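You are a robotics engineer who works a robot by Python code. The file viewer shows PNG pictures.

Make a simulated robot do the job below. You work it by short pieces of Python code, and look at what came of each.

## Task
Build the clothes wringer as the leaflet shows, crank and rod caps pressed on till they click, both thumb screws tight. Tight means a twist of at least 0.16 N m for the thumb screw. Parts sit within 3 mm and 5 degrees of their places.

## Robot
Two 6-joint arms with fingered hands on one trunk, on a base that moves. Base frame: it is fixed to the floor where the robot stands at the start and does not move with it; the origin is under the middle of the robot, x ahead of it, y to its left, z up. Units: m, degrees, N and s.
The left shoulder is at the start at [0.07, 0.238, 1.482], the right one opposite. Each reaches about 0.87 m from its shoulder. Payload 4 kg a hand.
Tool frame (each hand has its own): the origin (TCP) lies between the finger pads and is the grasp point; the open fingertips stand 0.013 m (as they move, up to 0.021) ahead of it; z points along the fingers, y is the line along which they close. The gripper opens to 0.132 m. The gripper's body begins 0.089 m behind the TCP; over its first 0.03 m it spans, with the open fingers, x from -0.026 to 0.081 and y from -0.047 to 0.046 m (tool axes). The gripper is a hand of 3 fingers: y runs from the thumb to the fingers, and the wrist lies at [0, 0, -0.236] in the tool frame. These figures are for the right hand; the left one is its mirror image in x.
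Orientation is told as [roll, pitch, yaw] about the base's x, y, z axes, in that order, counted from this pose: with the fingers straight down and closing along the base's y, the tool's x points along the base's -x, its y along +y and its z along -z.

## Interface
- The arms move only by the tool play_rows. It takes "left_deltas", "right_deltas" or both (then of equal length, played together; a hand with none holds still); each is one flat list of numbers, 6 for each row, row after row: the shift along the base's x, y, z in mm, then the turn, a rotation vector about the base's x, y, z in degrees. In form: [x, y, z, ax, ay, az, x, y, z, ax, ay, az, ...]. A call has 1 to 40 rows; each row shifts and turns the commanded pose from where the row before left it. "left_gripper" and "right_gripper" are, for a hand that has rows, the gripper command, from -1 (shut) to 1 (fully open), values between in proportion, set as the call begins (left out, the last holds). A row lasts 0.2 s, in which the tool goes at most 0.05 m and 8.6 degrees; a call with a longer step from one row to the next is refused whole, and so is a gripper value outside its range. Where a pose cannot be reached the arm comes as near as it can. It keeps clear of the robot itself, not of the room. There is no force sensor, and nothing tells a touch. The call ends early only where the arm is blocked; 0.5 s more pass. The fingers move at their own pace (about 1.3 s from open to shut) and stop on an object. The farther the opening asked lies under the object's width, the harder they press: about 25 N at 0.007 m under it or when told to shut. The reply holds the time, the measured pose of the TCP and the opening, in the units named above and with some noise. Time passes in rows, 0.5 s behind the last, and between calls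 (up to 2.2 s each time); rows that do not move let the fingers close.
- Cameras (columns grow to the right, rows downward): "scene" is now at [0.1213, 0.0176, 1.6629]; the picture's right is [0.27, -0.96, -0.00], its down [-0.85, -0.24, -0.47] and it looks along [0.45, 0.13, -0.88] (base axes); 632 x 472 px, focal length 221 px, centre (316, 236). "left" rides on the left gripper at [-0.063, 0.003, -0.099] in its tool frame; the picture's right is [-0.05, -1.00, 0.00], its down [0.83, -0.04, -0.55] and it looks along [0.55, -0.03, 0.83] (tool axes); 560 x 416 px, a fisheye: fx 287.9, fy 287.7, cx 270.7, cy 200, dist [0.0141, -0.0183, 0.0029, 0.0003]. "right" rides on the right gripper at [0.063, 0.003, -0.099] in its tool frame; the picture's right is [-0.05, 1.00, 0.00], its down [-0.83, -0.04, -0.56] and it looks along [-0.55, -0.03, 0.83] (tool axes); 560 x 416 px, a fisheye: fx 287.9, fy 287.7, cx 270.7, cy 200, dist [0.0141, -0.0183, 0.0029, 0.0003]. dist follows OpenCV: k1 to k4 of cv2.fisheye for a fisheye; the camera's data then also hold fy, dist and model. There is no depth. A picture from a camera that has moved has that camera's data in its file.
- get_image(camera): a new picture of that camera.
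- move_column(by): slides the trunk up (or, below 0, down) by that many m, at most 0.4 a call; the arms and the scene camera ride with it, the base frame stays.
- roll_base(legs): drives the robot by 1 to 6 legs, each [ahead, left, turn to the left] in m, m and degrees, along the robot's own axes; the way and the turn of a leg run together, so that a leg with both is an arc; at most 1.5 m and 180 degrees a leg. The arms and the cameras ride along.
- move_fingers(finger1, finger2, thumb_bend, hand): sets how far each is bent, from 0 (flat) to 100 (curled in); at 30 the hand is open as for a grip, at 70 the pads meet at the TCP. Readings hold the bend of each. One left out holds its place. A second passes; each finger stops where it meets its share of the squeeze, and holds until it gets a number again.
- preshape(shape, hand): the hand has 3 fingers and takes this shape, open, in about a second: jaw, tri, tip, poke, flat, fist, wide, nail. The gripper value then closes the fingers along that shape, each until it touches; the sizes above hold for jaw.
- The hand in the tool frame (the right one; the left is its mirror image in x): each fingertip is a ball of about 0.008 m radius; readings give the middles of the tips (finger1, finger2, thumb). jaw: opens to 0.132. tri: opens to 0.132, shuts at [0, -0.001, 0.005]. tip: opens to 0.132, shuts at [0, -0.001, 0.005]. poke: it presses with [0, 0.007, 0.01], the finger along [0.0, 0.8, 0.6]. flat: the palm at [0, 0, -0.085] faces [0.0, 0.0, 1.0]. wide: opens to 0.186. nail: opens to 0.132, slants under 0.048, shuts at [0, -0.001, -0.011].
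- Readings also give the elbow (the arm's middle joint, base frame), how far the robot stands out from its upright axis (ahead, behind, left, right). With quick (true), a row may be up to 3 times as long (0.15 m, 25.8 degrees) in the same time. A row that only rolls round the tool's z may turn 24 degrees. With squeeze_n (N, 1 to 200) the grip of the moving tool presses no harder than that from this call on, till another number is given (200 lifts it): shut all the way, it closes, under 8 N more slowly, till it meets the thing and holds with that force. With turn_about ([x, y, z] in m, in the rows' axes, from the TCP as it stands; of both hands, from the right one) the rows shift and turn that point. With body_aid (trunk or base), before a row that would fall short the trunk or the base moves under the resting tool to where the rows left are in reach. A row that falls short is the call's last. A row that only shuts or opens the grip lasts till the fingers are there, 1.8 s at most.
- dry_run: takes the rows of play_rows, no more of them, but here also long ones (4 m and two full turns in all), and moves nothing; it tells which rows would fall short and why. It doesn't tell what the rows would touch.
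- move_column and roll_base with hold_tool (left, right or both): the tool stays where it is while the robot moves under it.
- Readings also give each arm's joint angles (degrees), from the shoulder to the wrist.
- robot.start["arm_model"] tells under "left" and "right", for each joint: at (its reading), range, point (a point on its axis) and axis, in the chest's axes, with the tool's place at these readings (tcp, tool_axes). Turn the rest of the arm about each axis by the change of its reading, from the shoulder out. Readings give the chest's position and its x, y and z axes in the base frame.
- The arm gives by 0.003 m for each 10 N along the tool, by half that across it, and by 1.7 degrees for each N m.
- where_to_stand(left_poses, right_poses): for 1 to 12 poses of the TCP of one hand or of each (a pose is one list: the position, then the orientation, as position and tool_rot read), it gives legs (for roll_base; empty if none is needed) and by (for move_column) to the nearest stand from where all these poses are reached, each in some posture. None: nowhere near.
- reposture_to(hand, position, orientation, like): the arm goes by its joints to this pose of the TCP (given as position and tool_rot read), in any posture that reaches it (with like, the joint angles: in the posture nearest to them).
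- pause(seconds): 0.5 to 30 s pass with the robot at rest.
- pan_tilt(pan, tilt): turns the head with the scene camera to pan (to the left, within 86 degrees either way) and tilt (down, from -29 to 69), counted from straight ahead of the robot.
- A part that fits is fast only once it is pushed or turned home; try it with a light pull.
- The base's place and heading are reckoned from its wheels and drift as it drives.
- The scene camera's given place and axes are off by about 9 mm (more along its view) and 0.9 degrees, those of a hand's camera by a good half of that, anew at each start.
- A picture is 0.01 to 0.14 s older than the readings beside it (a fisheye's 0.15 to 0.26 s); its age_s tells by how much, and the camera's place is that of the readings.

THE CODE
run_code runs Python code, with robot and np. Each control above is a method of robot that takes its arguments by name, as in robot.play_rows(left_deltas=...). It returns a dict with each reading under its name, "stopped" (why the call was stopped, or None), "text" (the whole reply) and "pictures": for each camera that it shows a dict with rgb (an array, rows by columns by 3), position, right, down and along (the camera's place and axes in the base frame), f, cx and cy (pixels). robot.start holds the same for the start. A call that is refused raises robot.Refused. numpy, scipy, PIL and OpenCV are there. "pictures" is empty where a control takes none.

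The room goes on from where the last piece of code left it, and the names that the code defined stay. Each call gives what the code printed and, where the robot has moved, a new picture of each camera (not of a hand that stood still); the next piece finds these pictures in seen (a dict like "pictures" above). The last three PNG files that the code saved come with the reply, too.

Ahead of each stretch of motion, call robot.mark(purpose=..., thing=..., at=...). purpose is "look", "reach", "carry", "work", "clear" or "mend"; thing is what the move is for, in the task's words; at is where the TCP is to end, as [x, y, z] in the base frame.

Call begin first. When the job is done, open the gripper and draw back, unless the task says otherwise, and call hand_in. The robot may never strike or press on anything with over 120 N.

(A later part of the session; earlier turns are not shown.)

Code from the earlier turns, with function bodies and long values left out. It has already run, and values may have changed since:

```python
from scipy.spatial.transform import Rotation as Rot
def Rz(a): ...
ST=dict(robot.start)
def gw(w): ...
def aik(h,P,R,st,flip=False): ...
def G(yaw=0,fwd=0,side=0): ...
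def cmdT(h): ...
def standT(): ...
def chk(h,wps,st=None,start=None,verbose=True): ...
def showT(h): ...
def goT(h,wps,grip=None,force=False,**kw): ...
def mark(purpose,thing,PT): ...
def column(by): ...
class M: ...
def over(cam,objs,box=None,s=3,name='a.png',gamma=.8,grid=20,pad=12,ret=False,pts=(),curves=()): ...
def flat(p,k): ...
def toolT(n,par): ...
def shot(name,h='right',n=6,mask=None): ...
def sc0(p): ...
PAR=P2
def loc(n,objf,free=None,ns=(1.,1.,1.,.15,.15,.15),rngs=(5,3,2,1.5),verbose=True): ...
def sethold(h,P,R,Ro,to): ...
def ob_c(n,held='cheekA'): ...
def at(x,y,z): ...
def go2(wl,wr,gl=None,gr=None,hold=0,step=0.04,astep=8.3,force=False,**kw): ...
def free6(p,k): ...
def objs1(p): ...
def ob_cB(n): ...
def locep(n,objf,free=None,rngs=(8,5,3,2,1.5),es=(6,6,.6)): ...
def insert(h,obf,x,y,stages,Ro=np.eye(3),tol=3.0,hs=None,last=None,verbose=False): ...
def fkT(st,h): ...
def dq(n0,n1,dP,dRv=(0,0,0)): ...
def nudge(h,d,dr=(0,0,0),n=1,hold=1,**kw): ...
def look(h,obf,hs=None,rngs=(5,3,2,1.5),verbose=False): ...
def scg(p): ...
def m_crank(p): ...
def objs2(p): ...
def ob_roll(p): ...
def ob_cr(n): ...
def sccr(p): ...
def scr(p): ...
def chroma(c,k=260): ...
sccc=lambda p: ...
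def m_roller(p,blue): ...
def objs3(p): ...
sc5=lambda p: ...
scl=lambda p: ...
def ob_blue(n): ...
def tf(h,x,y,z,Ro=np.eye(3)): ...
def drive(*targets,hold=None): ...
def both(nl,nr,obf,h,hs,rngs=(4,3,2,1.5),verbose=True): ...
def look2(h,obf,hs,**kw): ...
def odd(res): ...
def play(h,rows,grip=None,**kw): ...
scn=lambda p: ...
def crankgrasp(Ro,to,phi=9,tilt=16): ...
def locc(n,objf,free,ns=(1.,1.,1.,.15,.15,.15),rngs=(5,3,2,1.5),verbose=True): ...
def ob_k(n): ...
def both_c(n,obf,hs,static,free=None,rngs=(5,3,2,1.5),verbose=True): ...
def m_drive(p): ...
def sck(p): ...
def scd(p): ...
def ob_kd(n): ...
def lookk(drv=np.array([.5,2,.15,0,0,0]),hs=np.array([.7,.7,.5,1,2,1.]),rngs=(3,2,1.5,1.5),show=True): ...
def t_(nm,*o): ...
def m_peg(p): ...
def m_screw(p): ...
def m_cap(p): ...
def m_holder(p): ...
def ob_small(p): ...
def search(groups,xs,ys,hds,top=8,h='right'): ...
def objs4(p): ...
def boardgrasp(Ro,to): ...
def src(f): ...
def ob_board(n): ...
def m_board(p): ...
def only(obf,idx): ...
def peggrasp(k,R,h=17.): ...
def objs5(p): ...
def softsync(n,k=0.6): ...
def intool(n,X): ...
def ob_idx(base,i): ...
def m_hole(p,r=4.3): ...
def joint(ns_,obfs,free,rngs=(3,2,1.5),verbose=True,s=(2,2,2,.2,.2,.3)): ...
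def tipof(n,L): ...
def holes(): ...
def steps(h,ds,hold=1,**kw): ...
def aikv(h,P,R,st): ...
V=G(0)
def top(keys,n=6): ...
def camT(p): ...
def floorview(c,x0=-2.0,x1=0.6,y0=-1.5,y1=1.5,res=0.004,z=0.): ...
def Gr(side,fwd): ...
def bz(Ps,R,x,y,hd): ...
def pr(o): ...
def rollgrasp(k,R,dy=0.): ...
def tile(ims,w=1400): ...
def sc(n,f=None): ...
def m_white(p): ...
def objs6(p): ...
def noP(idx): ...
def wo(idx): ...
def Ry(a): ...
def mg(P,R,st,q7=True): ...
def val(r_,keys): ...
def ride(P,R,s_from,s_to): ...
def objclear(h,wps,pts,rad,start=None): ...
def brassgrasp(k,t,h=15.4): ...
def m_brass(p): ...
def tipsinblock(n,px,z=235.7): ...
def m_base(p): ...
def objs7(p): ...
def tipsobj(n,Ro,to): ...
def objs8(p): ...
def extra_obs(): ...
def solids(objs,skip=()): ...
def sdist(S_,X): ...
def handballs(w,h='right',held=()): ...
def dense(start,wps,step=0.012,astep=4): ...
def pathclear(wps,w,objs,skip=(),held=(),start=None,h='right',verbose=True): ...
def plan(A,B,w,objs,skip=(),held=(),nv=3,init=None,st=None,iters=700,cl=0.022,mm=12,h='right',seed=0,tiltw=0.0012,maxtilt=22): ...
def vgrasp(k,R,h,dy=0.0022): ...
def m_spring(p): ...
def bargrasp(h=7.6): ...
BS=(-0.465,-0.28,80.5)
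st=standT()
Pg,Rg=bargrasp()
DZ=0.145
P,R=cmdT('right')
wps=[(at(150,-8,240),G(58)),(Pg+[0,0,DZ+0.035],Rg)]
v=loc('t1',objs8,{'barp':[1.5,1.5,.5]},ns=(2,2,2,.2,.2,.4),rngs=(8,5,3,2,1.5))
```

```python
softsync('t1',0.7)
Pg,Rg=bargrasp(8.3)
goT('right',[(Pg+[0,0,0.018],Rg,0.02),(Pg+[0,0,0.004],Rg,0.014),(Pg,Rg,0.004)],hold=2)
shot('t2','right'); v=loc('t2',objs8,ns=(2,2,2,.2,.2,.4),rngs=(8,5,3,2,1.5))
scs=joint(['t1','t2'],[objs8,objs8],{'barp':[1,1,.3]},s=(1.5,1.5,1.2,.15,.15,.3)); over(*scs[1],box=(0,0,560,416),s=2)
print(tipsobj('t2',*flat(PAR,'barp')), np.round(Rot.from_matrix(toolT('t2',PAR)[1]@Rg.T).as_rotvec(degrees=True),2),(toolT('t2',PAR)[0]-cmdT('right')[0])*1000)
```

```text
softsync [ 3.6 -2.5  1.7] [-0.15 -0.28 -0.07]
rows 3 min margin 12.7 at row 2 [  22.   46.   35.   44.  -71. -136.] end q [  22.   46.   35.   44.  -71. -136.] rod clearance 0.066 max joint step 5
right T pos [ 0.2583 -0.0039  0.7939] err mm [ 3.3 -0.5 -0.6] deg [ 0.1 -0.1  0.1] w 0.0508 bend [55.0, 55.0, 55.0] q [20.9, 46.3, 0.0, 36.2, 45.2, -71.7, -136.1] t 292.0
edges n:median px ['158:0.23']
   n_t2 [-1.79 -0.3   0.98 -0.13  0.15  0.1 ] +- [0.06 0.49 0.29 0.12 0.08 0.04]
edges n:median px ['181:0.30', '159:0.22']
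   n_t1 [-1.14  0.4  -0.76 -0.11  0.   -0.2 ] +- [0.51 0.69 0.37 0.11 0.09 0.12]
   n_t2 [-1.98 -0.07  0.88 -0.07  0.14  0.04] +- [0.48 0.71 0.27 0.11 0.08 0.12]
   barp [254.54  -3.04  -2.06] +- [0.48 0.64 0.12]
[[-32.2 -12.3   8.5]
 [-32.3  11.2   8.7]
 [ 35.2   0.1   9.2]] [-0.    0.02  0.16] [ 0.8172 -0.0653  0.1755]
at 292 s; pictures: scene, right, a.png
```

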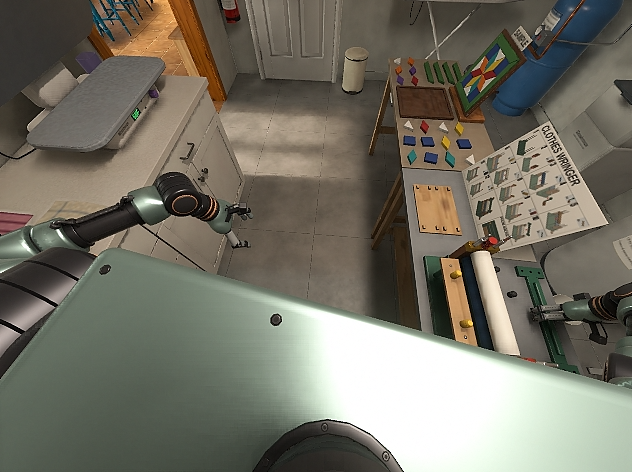

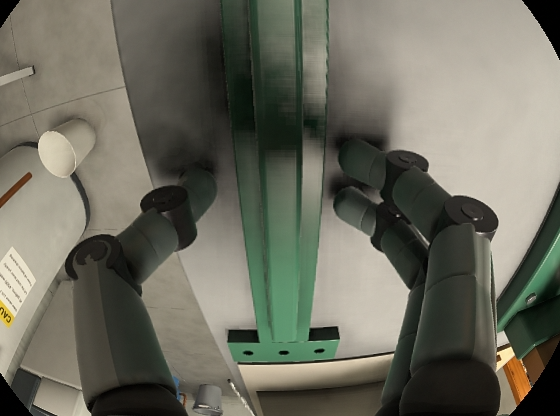

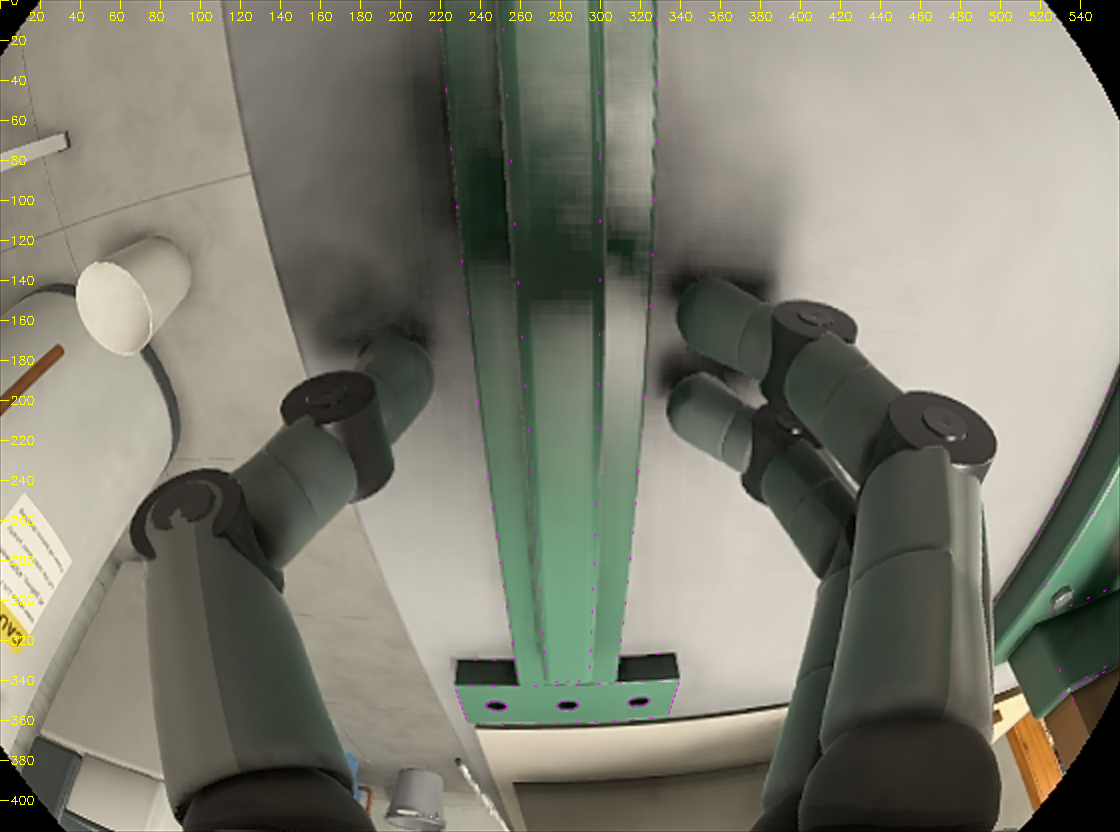

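```python
steps('right',[(-0.8,0,-2.0)],hold=1)
res=play('right',[[0]*6]*3,-1,squeeze_n=18); showT('right'); print(ST['right_fingertips'])
shot('t3','right'); v=loc('t3',objs8,{'barp':[1,.5,.5]},ns=(1.2,.8,1.2,.15,.15,.3),rngs=(6,4,3,2,1.5)); print(tipsobj('t3',*flat(PAR,'barp')))
sethold('right',*toolT('t3',PAR),*flat(PAR,'barp')); ob_t=ob_idx(objs8,6)
assert 0.029<ST['right_grip_width']<0.037
mark('carry','top bar',tf('right',0,0,210.3)[0])
P,R=cmdT('right'); goT('right',[(P+[0,0,0.014],R,0.007),(P+[0,0,0.034],R,0.012)],hold=1); print(ST['right_fingertips'])
v,n=look('right',ob_t,hs=[1.5,.7,1.5,2,3,1.5],rngs=(8,5,3,2,1.5)); over(*v,box=(0,0,560,416),s=2)
```

```text
right T pos [ 0.2562 -0.0045  0.7929] err mm [ 2.  -1.1  0.4] deg [ 0.1 -0.1  0.1] w 0.0508 bend [55.0, 55.0, 55.0] q [20.7, 46.3, 0.0, 36.3, 45.3, -71.7, -136.0] t 292.8
right T pos [ 0.2561 -0.0044  0.7932] err mm [ 1.9 -1.   0.7] deg [-0.1  0.2  0. ] w 0.0325 bend [60.0, 60.0, 61.0] q [20.9, 46.3, 0.0, 36.0, 45.4, -71.9, -136.2] t 294.3
[[0.0121, 0.0239, 0.0055], [-0.0121, 0.0242, 0.0055], [-0.0003, -0.0242, 0.0035]]
edges n:median px ['150:0.24']
   n_t3 [-1.76  0.12  0.98 -0.07  0.14  0.04] +- [0.62 0.55 0.33 0.11 0.08 0.15]
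   barp [254.65  -3.01  -2.2 ] +- [0.62 0.44 0.16]
[[-23.6 -13.4   7.1]
 [-24.   10.8   7.1]
 [ 24.4  -0.8   8.8]]
rows 4 min margin 15.3 at row 0 [  21.   46.   37.   45.  -72. -135.] end q [  16.   49.   46.   49.  -77. -131.] rod clearance 0.067 max joint step 3
right T pos [ 0.2569 -0.003   0.8266] err mm [2.6 0.4 0.1] deg [-0.1  0.1  0. ] w 0.0317 bend [60.0, 60.0, 61.0] q [15.2, 50.2, 0.0, 47.0, 49.6, -76.8, -130.7] t 295.8
[[0.0121, 0.0239, 0.0055], [-0.0121, 0.0242, 0.0055], [-0.0003, -0.0242, 0.0035]]
held at mm [255.87  -2.06  31.92] rot [-0.65 -0.57 -2.12]
    i74 slip [-0.  -0.2 -0.7 -0.7 -0.3  0.1] tool-cmd [ 1.8  0.3 -0.2]
at 296 s; pictures: scene, right, a.png
```

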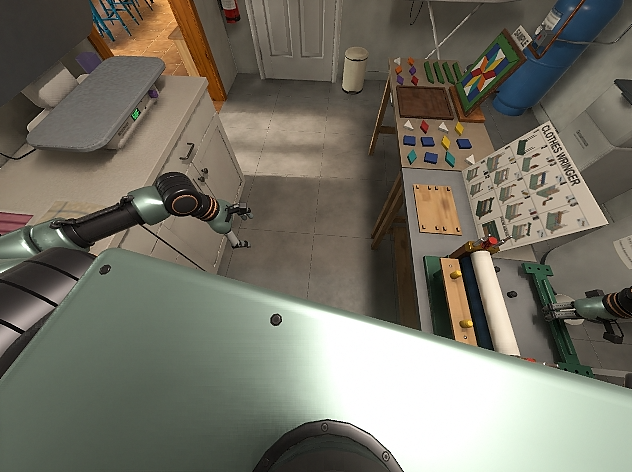

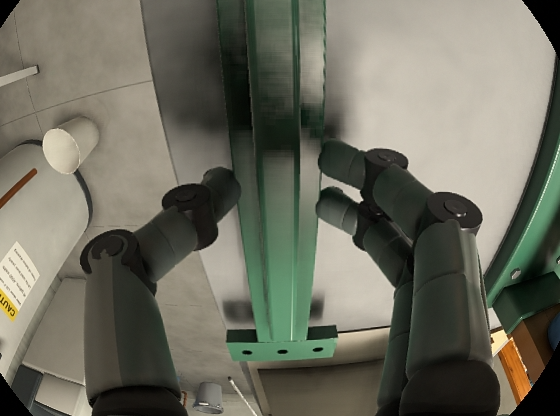

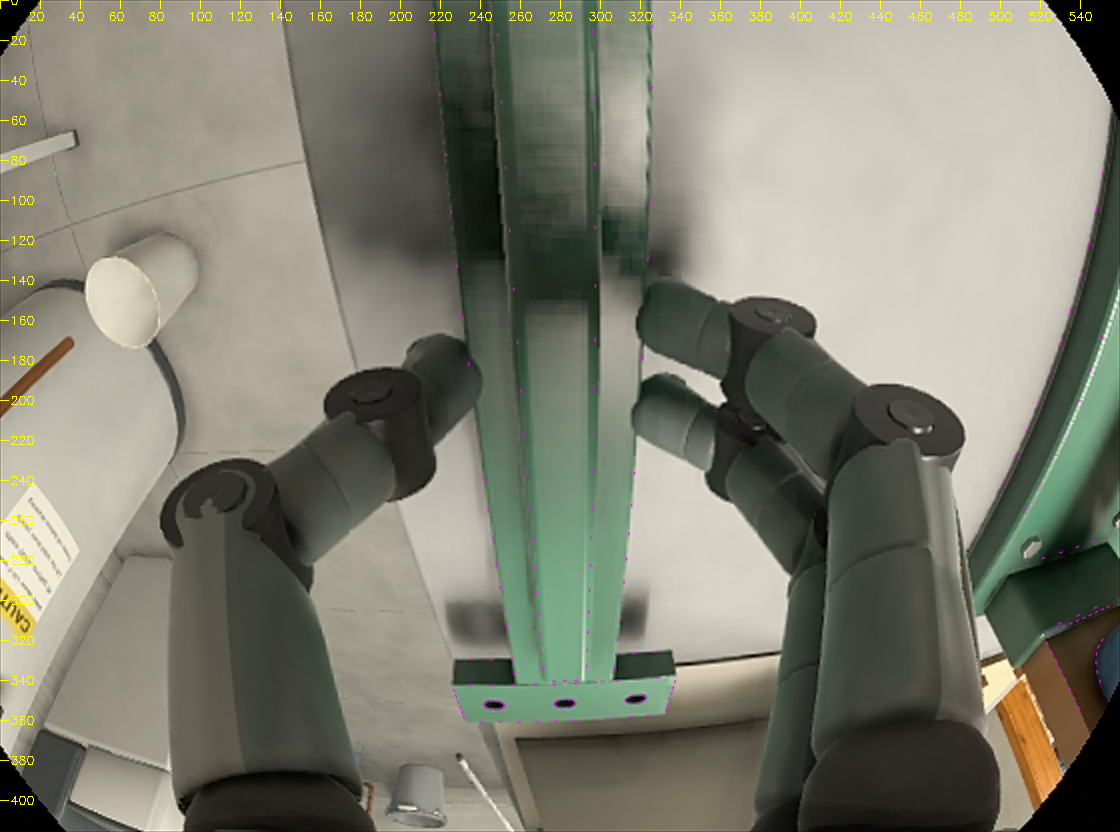

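```python
column(DZ)
Hb=[(x,y,6,6) for x in(-36,-18,0,18,36) for y in(-162,-138,138,162)]
wps=[tf('right',195,-7,222,Rz(-1.3)),tf('right',115,-6,253,Rz(-.5)),tf('right',50,-2,258),tf('right',4,0,256)]
pathclear(wps,0.032,objs8(PAR),skip=[6],held=Hb)
wps+=[tf('right',0,0,250)+(0.02,),tf('right',0,0,244)+(0.006,)]
goT('right',wps,step=0.04,hold=3)
v,n=look('right',ob_t,hs=[.7,.5,.7,1,2,.7],rngs=(8,5,3,2,1.5),verbose=True); over(*v,box=(0,0,560,416),s=2)
```

```text
column 0.145 0.145
left T pos [-0.7074  0.1406  1.0996] err mm [-3.4 -3.5  0.6] deg [ 0.3 -0.1  0.1] w 0.0732 bend [48.0, 48.0, 48.0] q [-25.5, 69.2, 0.0, 129.9, 61.9, -62.6, 56.6] t 298.1
right T pos [ 0.2579 -0.0032  0.9714] err mm [ 3.7  0.2 -0.1] deg [-0.1  0.1  0. ] w 0.0317 bend [60.0, 60.0, 61.0] q [15.2, 50.1, 0.0, 46.8, 49.6, -76.6, -130.9] t 298.1
clearance 18.4 mm: ball 29 vs obj 22 at [250.  -4. 194.]
rows 11 min margin 11.0 at row 4 [-17.  69.  97.  68. -75. -94.] end q [-15.  53. 113.  51. -89. -82.] rod clearance 0.215 max joint step 12
right T pos [0.0048 0.0015 1.0384] err mm [4.5 2.6 0. ] deg [0.1 0.1 0.5] w 0.0313 bend [61.0, 61.0, 61.0] q [-16.3, 55.3, 0.0, 113.3, 52.8, -86.7, -81.9] t 301.2
edges n:median px ['417:0.19']
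   n_i75 [ 1.01 -1.8  -0.07 -0.05 -0.04  0.23] +- [0.18 0.31 0.25 0.11 0.05 0.05]
   hd_right [ 0.23 -0.34 -1.23 -1.19 -0.51  0.16] +- [0.07 0.42 0.29 0.13 0.24 0.04]
held at mm [  5.9    0.67 243.46] rot [-0.43 -0.1   0.76]
    i75 slip [ 0.2 -0.1 -0.5 -0.5 -0.2  0.1] tool-cmd [ 5.7  0.8 -0. ]
at 301 s; pictures: scene, right, left, a.png
```

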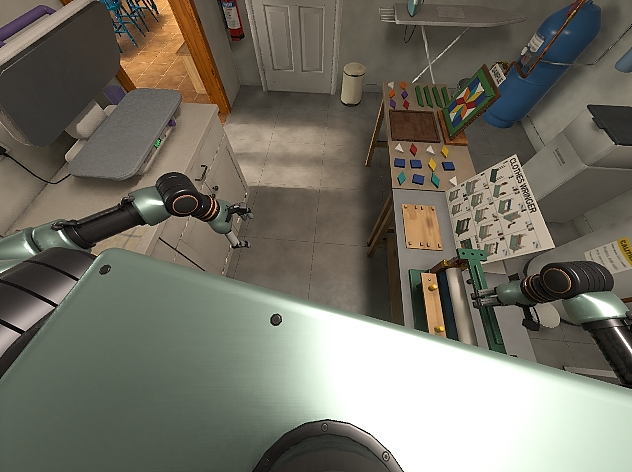

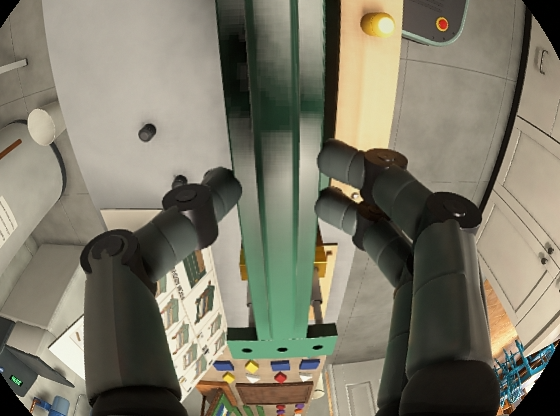

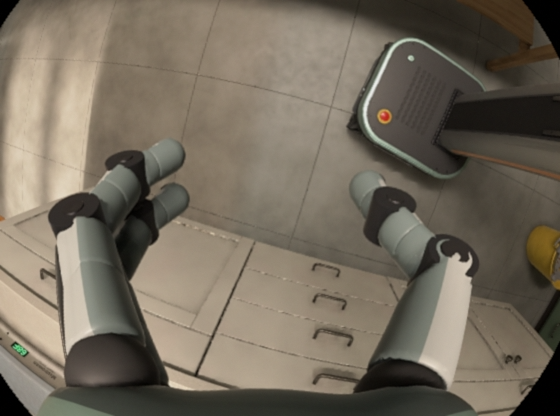

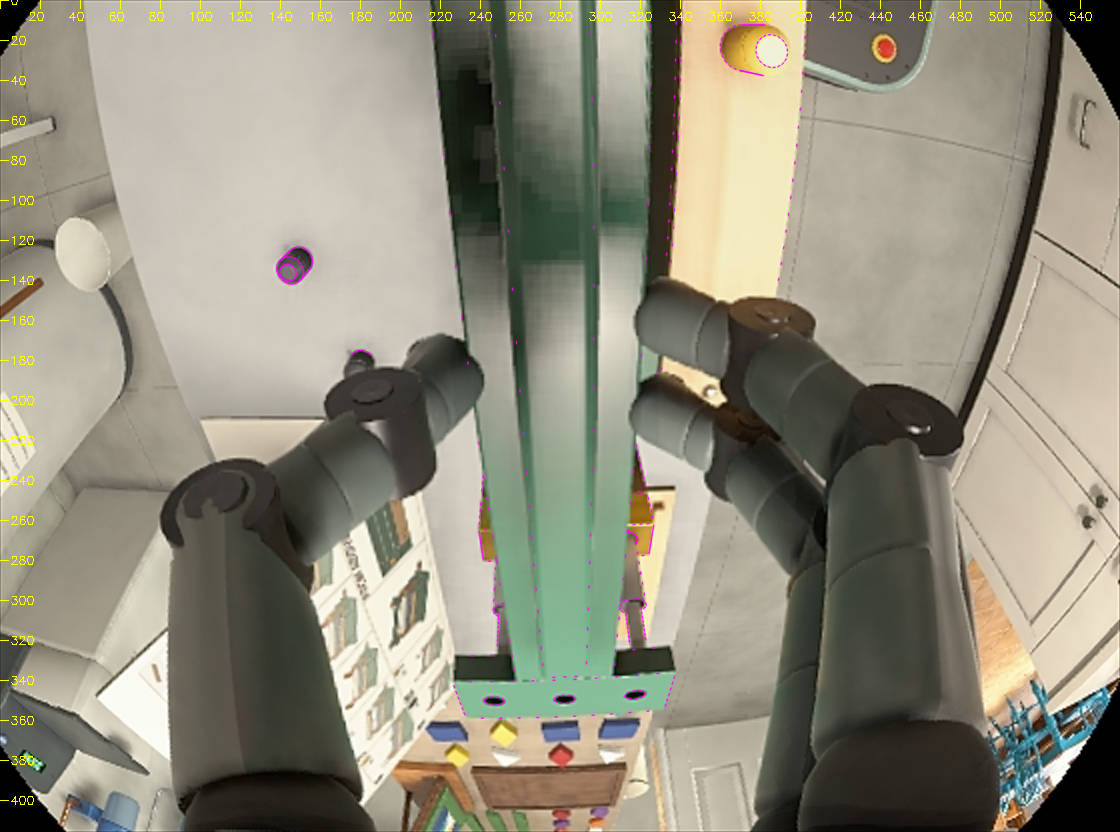

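```python
def m_bar(p):
    a,b,t,w,hr=p['bar']; rx,ry=p['rod'][:2]; m=M(); m.Box((-w,-ry+b,0),(w,ry-b,t),(0,40,0)); rw,rl,rh=p['rib']; m.Box((-rw,-rl,t),(rw,rl,rh),(0,0,0))
    for sy in(-1,1):
        m.Box((-a,sy*ry-b,0),(a,sy*ry+b,t),(24,12,4))
        for x in(-rx,0,rx): m.Cir((x,sy*ry,t),(0,0,1),hr,20)
    return m
print(len(objs8(PAR)[6][0].e))
steps('right',[(-2.7,-0.3,-0.7,0.2,0,-0.35),(-2.6,-0.2,-0.7,0.2,0,-0.35)],hold=2)
v,n=look('right',ob_t,hs=[.4,.3,.5,.7,1,.4],verbose=True); over(*v,box=(215,240,350,370),s=8,gamma=.7)
```

```text
34
right T pos [-0.0007  0.0009  1.0369] err mm [ 4.3  2.5 -0.1] deg [0.1 0.2 0.3] w 0.0306 bend [61.0, 61.0, 61.0] q [-16.5, 54.1, 0.0, 113.9, 51.7, -86.9, -80.8] t 302.1
edges n:median px ['526:0.20']
   n_i76 [ 0.41 -0.97 -0.88 -0.08 -0.09  0.18] +- [0.18 0.3  0.24 0.1  0.05 0.05]
   hd_right [ 0.36 -0.37 -1.42 -1.29  0.08 -0.03] +- [0.05 0.25 0.23 0.1  0.16 0.03]
held at mm [  0.13   0.87 241.05] rot [-0.19  0.59 -0.34]
    i76 slip [ 0.1 -0.  -0.2 -0.1  0.6 -0.2] tool-cmd [ 5.1  1.4 -0.8]
at 302 s; pictures: scene, right, a.png
```

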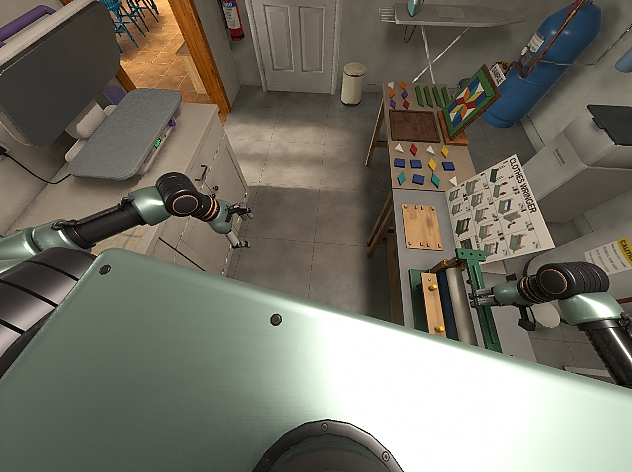

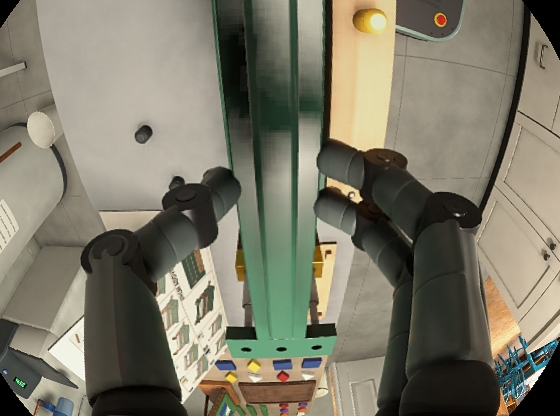

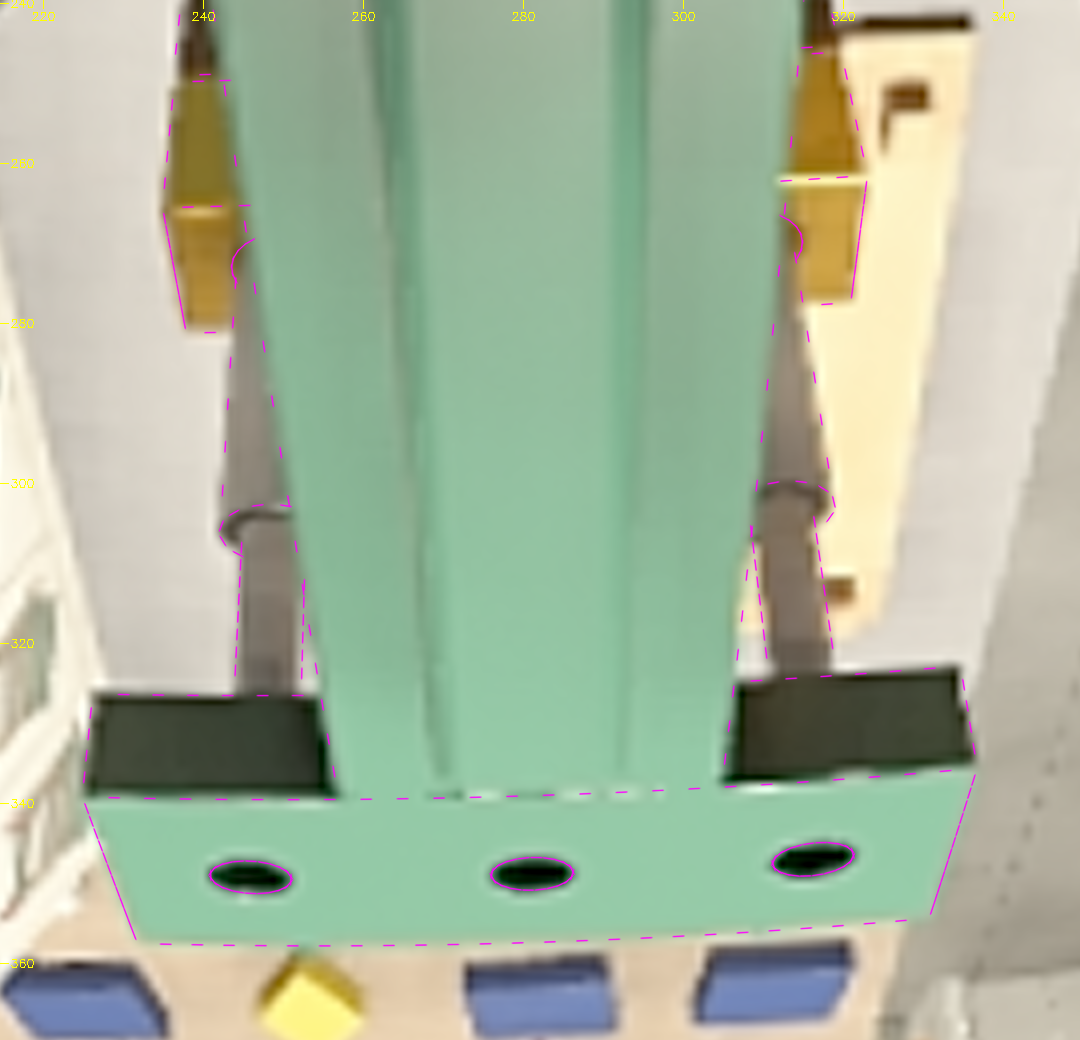

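```python
steps('right',[(-0.1,-0.6,-2.5,0.1,-0.2,0.22),(0,0,-2.5),(0,0,-2.5),(0,0,-2.5)],hold=1)
v,n=look('right',ob_t,hs=[.7,.5,1.5,1.5,2,.7]); over(*v,box=(215,250,350,380),s=8,gamma=.7)
```

```text
right T pos [-0.0026 -0.002   1.0285] err mm [2.4 0.2 1.5] deg [0.1 0.  0.1] w 0.0306 bend [61.0, 61.0, 61.0] q [-17.0, 52.4, 0.0, 113.5, 49.6, -86.7, -81.6] t 303.3
held at mm [ -0.71  -1.06 232.62] rot [ 0.13  0.19 -0.04]
    i77 slip [ 0.1  0.  -0.3  0.3 -0.   0.2] tool-cmd [4.2 0.  1. ]
at 303 s; pictures: scene, right, a.png
```

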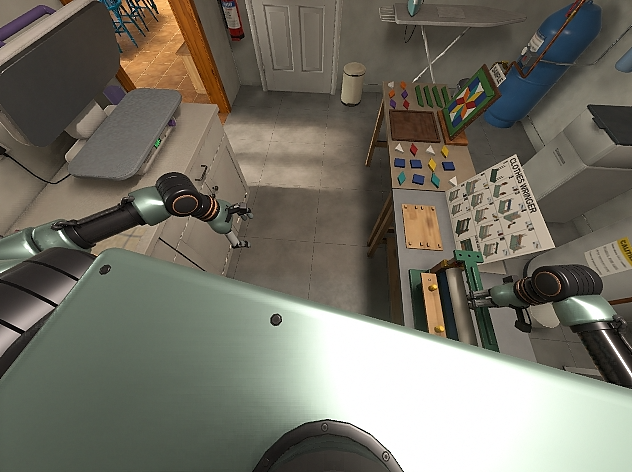

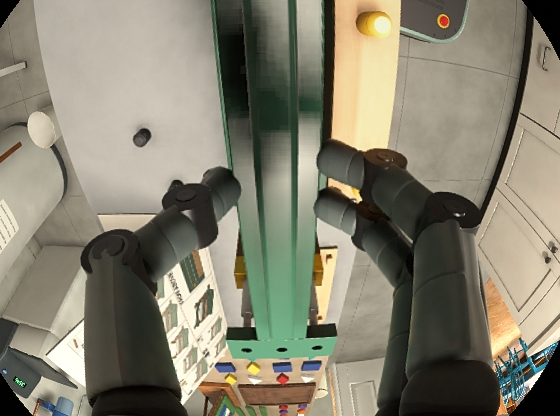

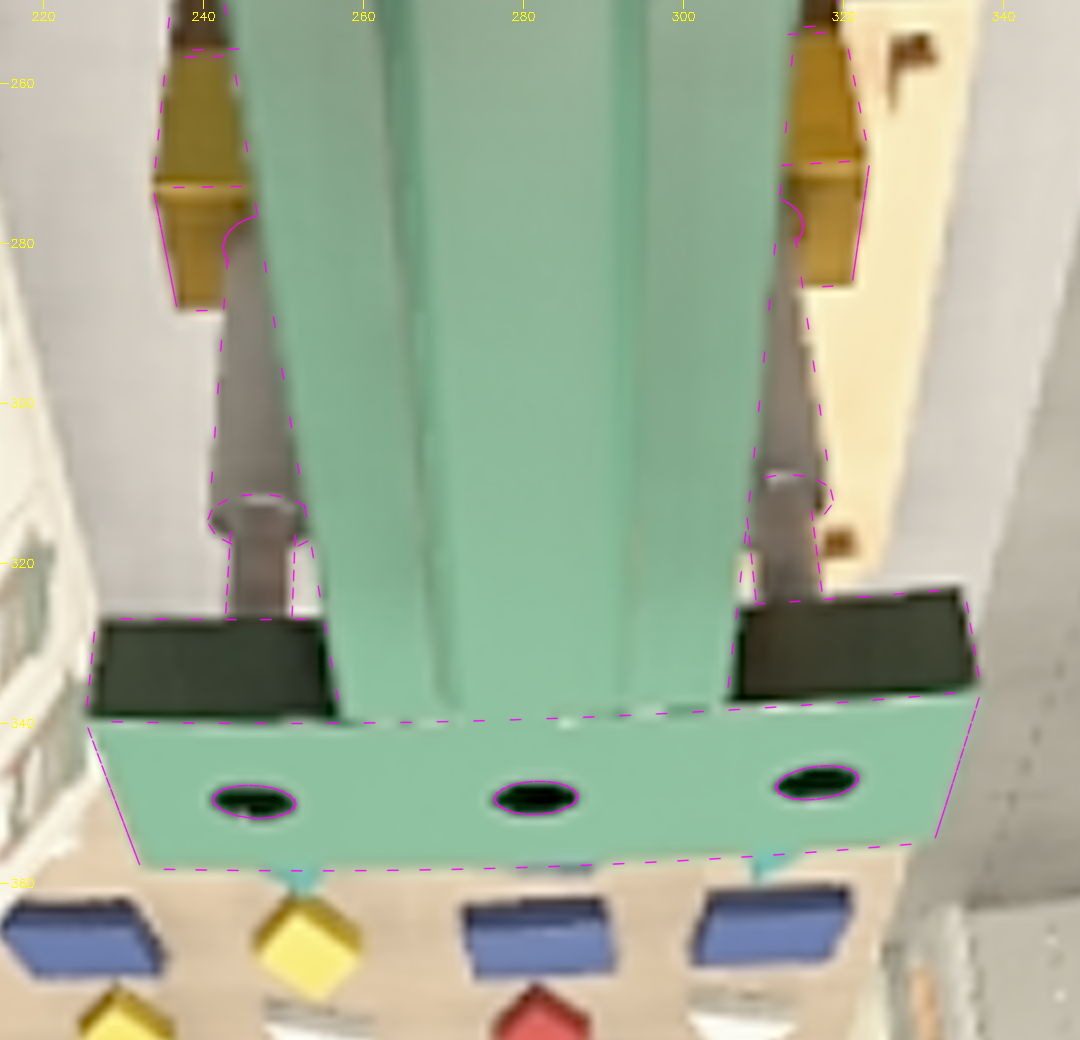

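```python
steps('right',[(0.4,0.6,-1.5),(0,0,-2.5),(0,0,-3)],hold=1)
v,n=look('right',ob_t,hs=[.7,.5,1.5,1.5,2,.7]); over(*v,box=(215,250,350,380),s=8,gamma=.7)
```

```text
right T pos [-0.0007 -0.0012  1.0206] err mm [4.  0.4 0.6] deg [0.1 0.  0.1] w 0.0306 bend [61.0, 61.0, 61.0] q [-16.7, 50.6, 0.0, 112.3, 48.0, -86.8, -82.9] t 304.3
held at mm [  0.11  -1.02 225.65] rot [ 0.17  0.06 -0.03]
    i78 slip [ 0.   0.  -0.1  0.  -0.1  0.1] tool-cmd [ 4.6 -0.6  1.1]
at 304 s; pictures: scene, right, a.png
```

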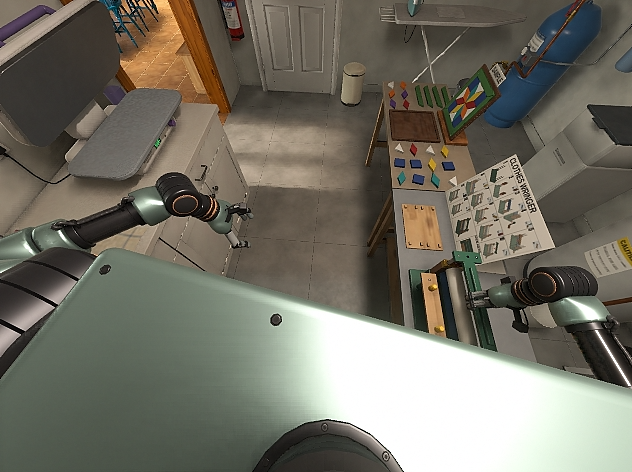

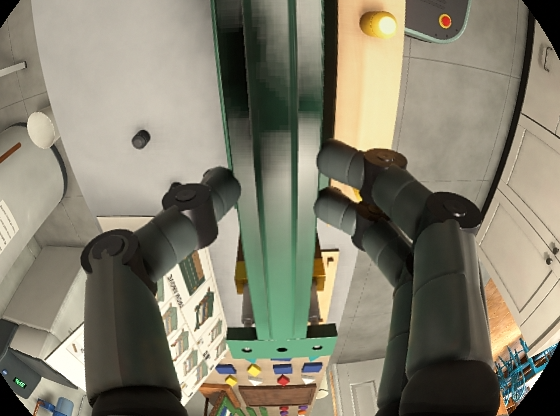

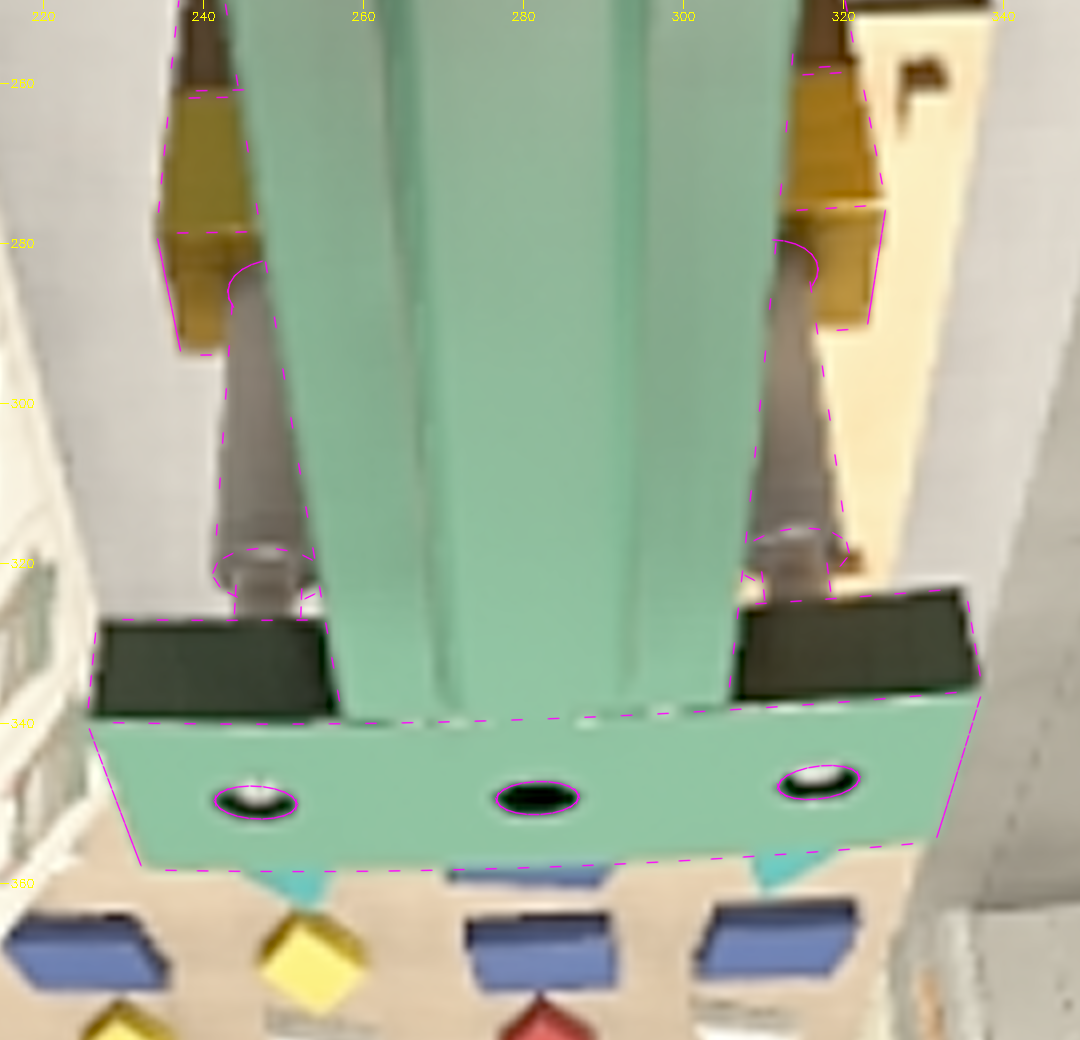

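```python
steps('right',[(0,0.3,-4),(0,0,-5),(0,0,-4),(0,0,-2.8)],hold=2)
v,n=look('right',ob_t,hs=[.7,.5,1.5,1.5,2,.7]); over(*v,box=(215,250,350,380),s=8,gamma=.7)
```

```text
right T pos [-0.0019 -0.0016  1.0061] err mm [ 2.7 -0.2  1.9] deg [ 0.1 -0.1  0.1] w 0.0306 bend [61.0, 61.0, 61.0] q [-16.0, 47.3, 0.0, 110.2, 45.3, -86.9, -85.3] t 305.5
held at mm [ -0.15  -1.09 209.46] rot [0.59 0.16 0.1 ]
    i79 slip [ 0.2 -0.1 -0.9  0.4  0.1  0.1] tool-cmd [ 4.1 -0.9  1.7]
at 306 s; pictures: scene, right, a.png
```

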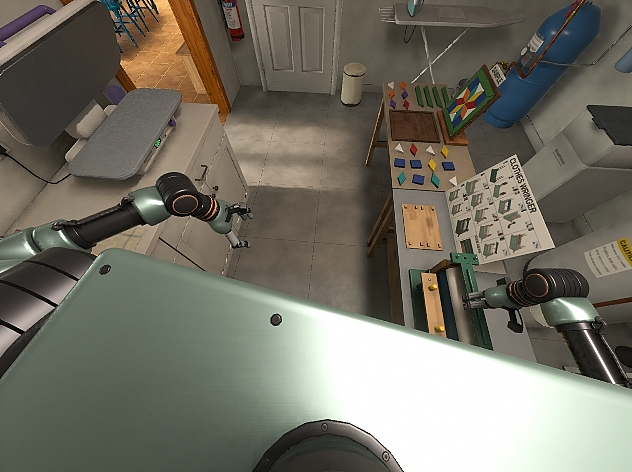

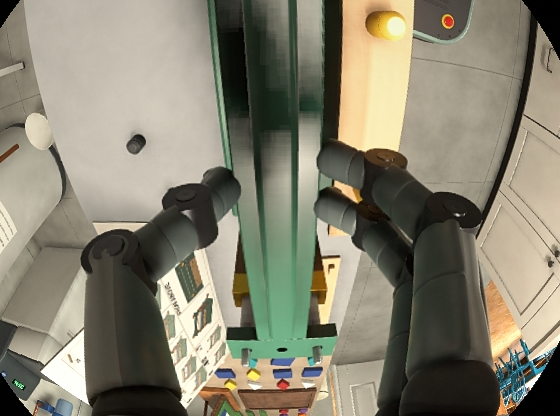

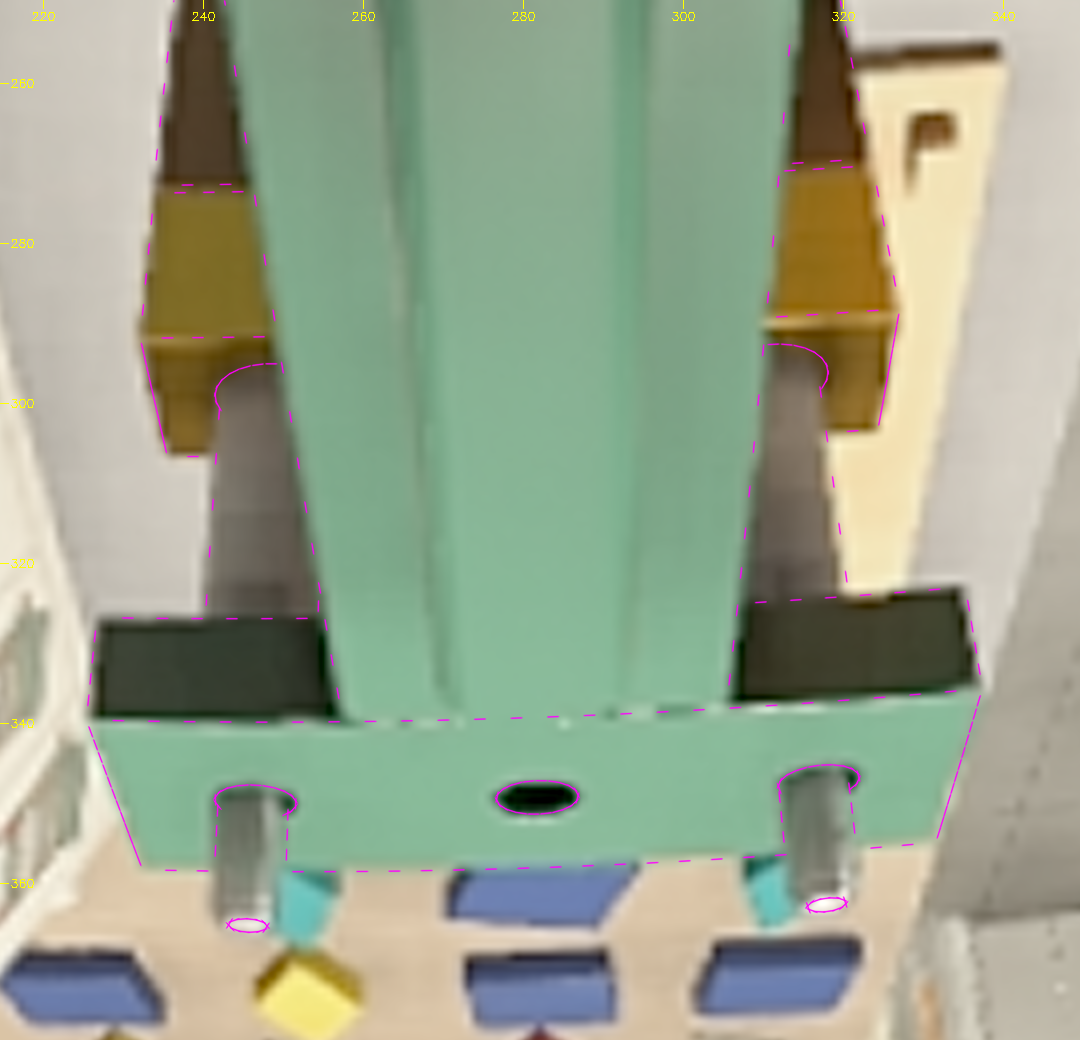

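```python
st=standT()
for z in(1.492,1.45,1.42,1.40,1.38,1.36,1.34):
    s_=st[:3]+(z,); print(z,'c1',[round(mg(at(142,144,h),V,s_),1) for h in(17,45)],'c2',[round(mg(at(173,60,h),V,s_),1) for h in(17,45)],'L',[round(mg(at(sx*28,150,h),V,s_),1) for sx in(-1,1) for h in(238,265)],np.round(aik('right',at(-28,150,262),V,s_)[0]),np.round(aik('right',at(28,150,262),V,s_)[0]))
```

```text
1.492 c1 [np.float64(-35.1), np.float64(-26.2)] c2 [np.float64(-22.2), np.float64(-12.9)] L [np.float64(11.8), np.float64(7.6), np.float64(15.4), np.float64(11.4)] [  18.   20.   89.   20. -107.  -10.] [  20.   26.   82.   25. -103.  -14.]
1.45 c1 [np.float64(-21.9), np.float64(-13.5)] c2 [np.float64(-8.4), np.float64(-0.9)] L [np.float64(5.3), np.float64(1.2), np.float64(9.2), np.float64(5.4)] [  20.   21.   94.   22. -113.   -9.] [  22.   28.   87.   28. -109.  -12.]
1.42 c1 [np.float64(-12.9), np.float64(-5.0)] c2 [np.float64(1.3), np.float64(17.9)] L [np.float64(0.7), np.float64(-3.2), np.float64(4.9), np.float64(1.2)] [  22.   22.   96.   24. -118.   -7.] [  24.   30.   89.   30. -113.  -11.]
1.4 c1 [np.float64(-7.2), np.float64(-0.2)] c2 [np.float64(14.3), np.float64(23.1)] L [np.float64(-2.2), np.float64(-6.1), np.float64(2.2), np.float64(-1.5)] [  23.   23.   98.   25. -121.   -7.] [  25.   31.   91.   31. -116.  -10.]
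1.38 c1 [np.float64(-1.7), np.float64(12.3)] c2 [np.float64(17.4), np.float64(18.8)] L [np.float64(-5.1), np.float64(-9.0), np.float64(-0.6), np.float64(-4.2)] [  25.   24.   99.   26. -124.   -6.] [  27.   31.   92.   32. -119.   -9.]
1.36 c1 [np.float64(8.3), np.float64(18.7)] c2 [np.float64(12.7), np.float64(15.1)] L [np.float64(-8.0), np.float64(-11.8), np.float64(-3.3), np.float64(-6.9)] [  27.   24.  100.   27. -126.   -5.] [  29.   32.   93.   33. -122.   -8.]
1.34 c1 [np.float64(15.5), np.float64(14.4)] c2 [np.float64(8.8), np.float64(12.0)] L [np.float64(-10.8), np.float64(-14.6), np.float64(-6.0), np.float64(-9.6)] [  29.   25.  101.   28. -129.   -4.] [  31.   32.   94.   34. -124.   -8.]
at 306 s; pictures: none, as the robot has not moved
```

```python
steps('right',[(0,0,-0.7)],hold=0)
P,R=cmdT('right'); mark('clear','top bar',P+[0,0,0.04])
res=play('right',[[0]*6],gw(0.047))
PAR['tb']=np.array([0,-0.4,210.3,0,0,0])
def objs9(p):
    o=objs8(p); o[6]=(m_bar(p),*free6(p,'tb')); return o
Pg,Rg=vgrasp('cap2',G(30),12.5,dy=0.003); DZ=0.095
wps=[(P+[0,0,0.032],R,0.032),(at(75,20,232),G(65)),(Pg+[0,0,DZ+0.028],Rg)]
pathclear(wps[1:],0.047,objs9(PAR),start=wps[0][:2]); chk('right',wps); print(mg(Pg,Rg,st[:3]+(st[3]-DZ,)))
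```

```text
right T pos [-0.0022 -0.0016  1.0059] err mm [ 2.5 -0.3  2.4] deg [-0.1 -0.2  0.2] w 0.0305 bend [61.0, 61.0, 61.0] q [-16.0, 47.2, 0.0, 110.2, 45.1, -86.9, -85.4] t 306.0
clearance -4.0 mm: ball 5 vs obj 6 at [ 43.  11. 241.]
rows 10 min margin 26.4 at row 9 [ 19.  37.  48.  37. -75. -65.] end q [ 19.  37.  48.  37. -75. -65.] rod clearance 0.161 max joint step 13
16.093128250126036
at 308 s; pictures: scene, right
```

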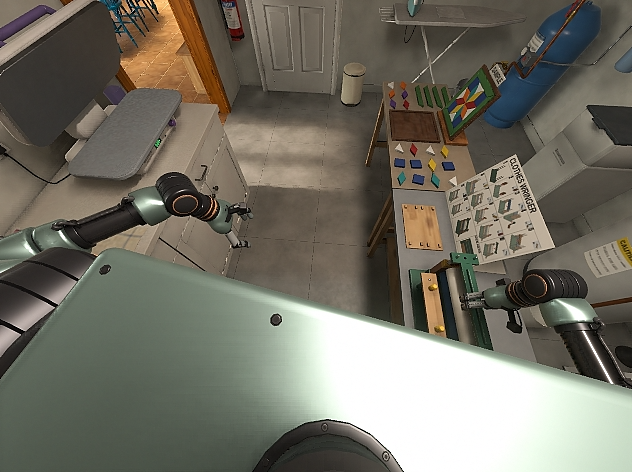

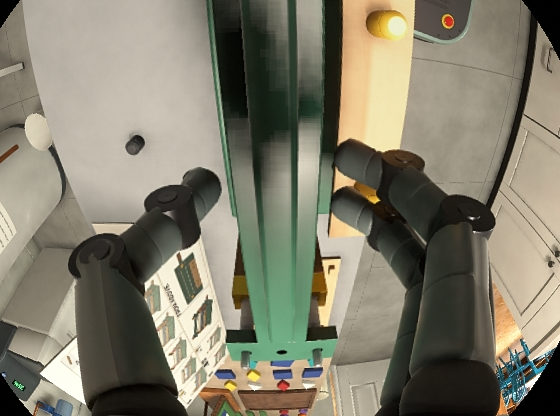

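```python
wps=[(P+[0,0,0.042],R,0.042),(at(62,16,260),G(76)),(at(125,42,205),G(52)),(Pg+[0,0,DZ+0.028],Rg)]
cl=pathclear(wps[1:],0.047,objs9(PAR),start=wps[0][:2]); assert cl>0.012
mark('reach','rod cap',Pg)
goT('right',wps,step=0.048,astep=8.4)
column(-DZ)
shot('c1','right'); v=loc('c1',objs9,{'cap2':[1.5,1.5,0,0,0,0]},ns=(2,2,2,.2,.2,.4),rngs=(8,5,3,2,1.5)); over(*v,box=(0,0,560,416),s=2)
print(intool('c1',at(*PAR['cap2'][:2],12.5)))
```

```text
clearance 15.7 mm: ball 5 vs obj 6 at [ 40.  10. 261.]
rows 10 min margin 24.6 at row 1 [-13.  55. 109.  53. -87. -78.] end q [ 19.  37.  48.  37. -75. -65.] rod clearance 0.164 max joint step 12
right T pos [0.1771 0.0565 0.9209] err mm [ 2.6 -1.4 -0.8] deg [-0.1  0.   0.3] w 0.0467 bend [56.0, 56.0, 56.0] q [18.1, 38.2, 0.0, 48.9, 37.5, -75.2, -65.4] t 310.4
column -0.095 -0.095
left T pos [-0.7083  0.142   1.0053] err mm [-4.2 -2.1  1.3] deg [ 0.3 -0.1  0.1] w 0.0732 bend [48.0, 48.0, 48.0] q [-25.6, 70.1, 0.0, 130.1, 62.3, -62.0, 57.1] t 312.1
right T pos [0.1771 0.0559 0.8273] err mm [ 2.7 -1.9  0.6] deg [0.  0.1 0.5] w 0.0467 bend [56.0, 56.0, 56.0] q [17.8, 38.4, 0.0, 49.6, 37.7, -75.4, -65.2] t 312.1
edges n:median px ['110:0.27']
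   n_c1 [ 1.06 -0.17 -1.43  0.04 -0.06 -0.04] +- [0.47 0.47 0.47 0.18 0.18 0.29]
   cap2 [172.61  60.68   0.     0.     0.     0.  ] +- [0.48 0.38 0.   0.   0.   0.  ]
[ 2.9  7.2 31.3]
at 312 s; pictures: scene, right, left, a.png
```

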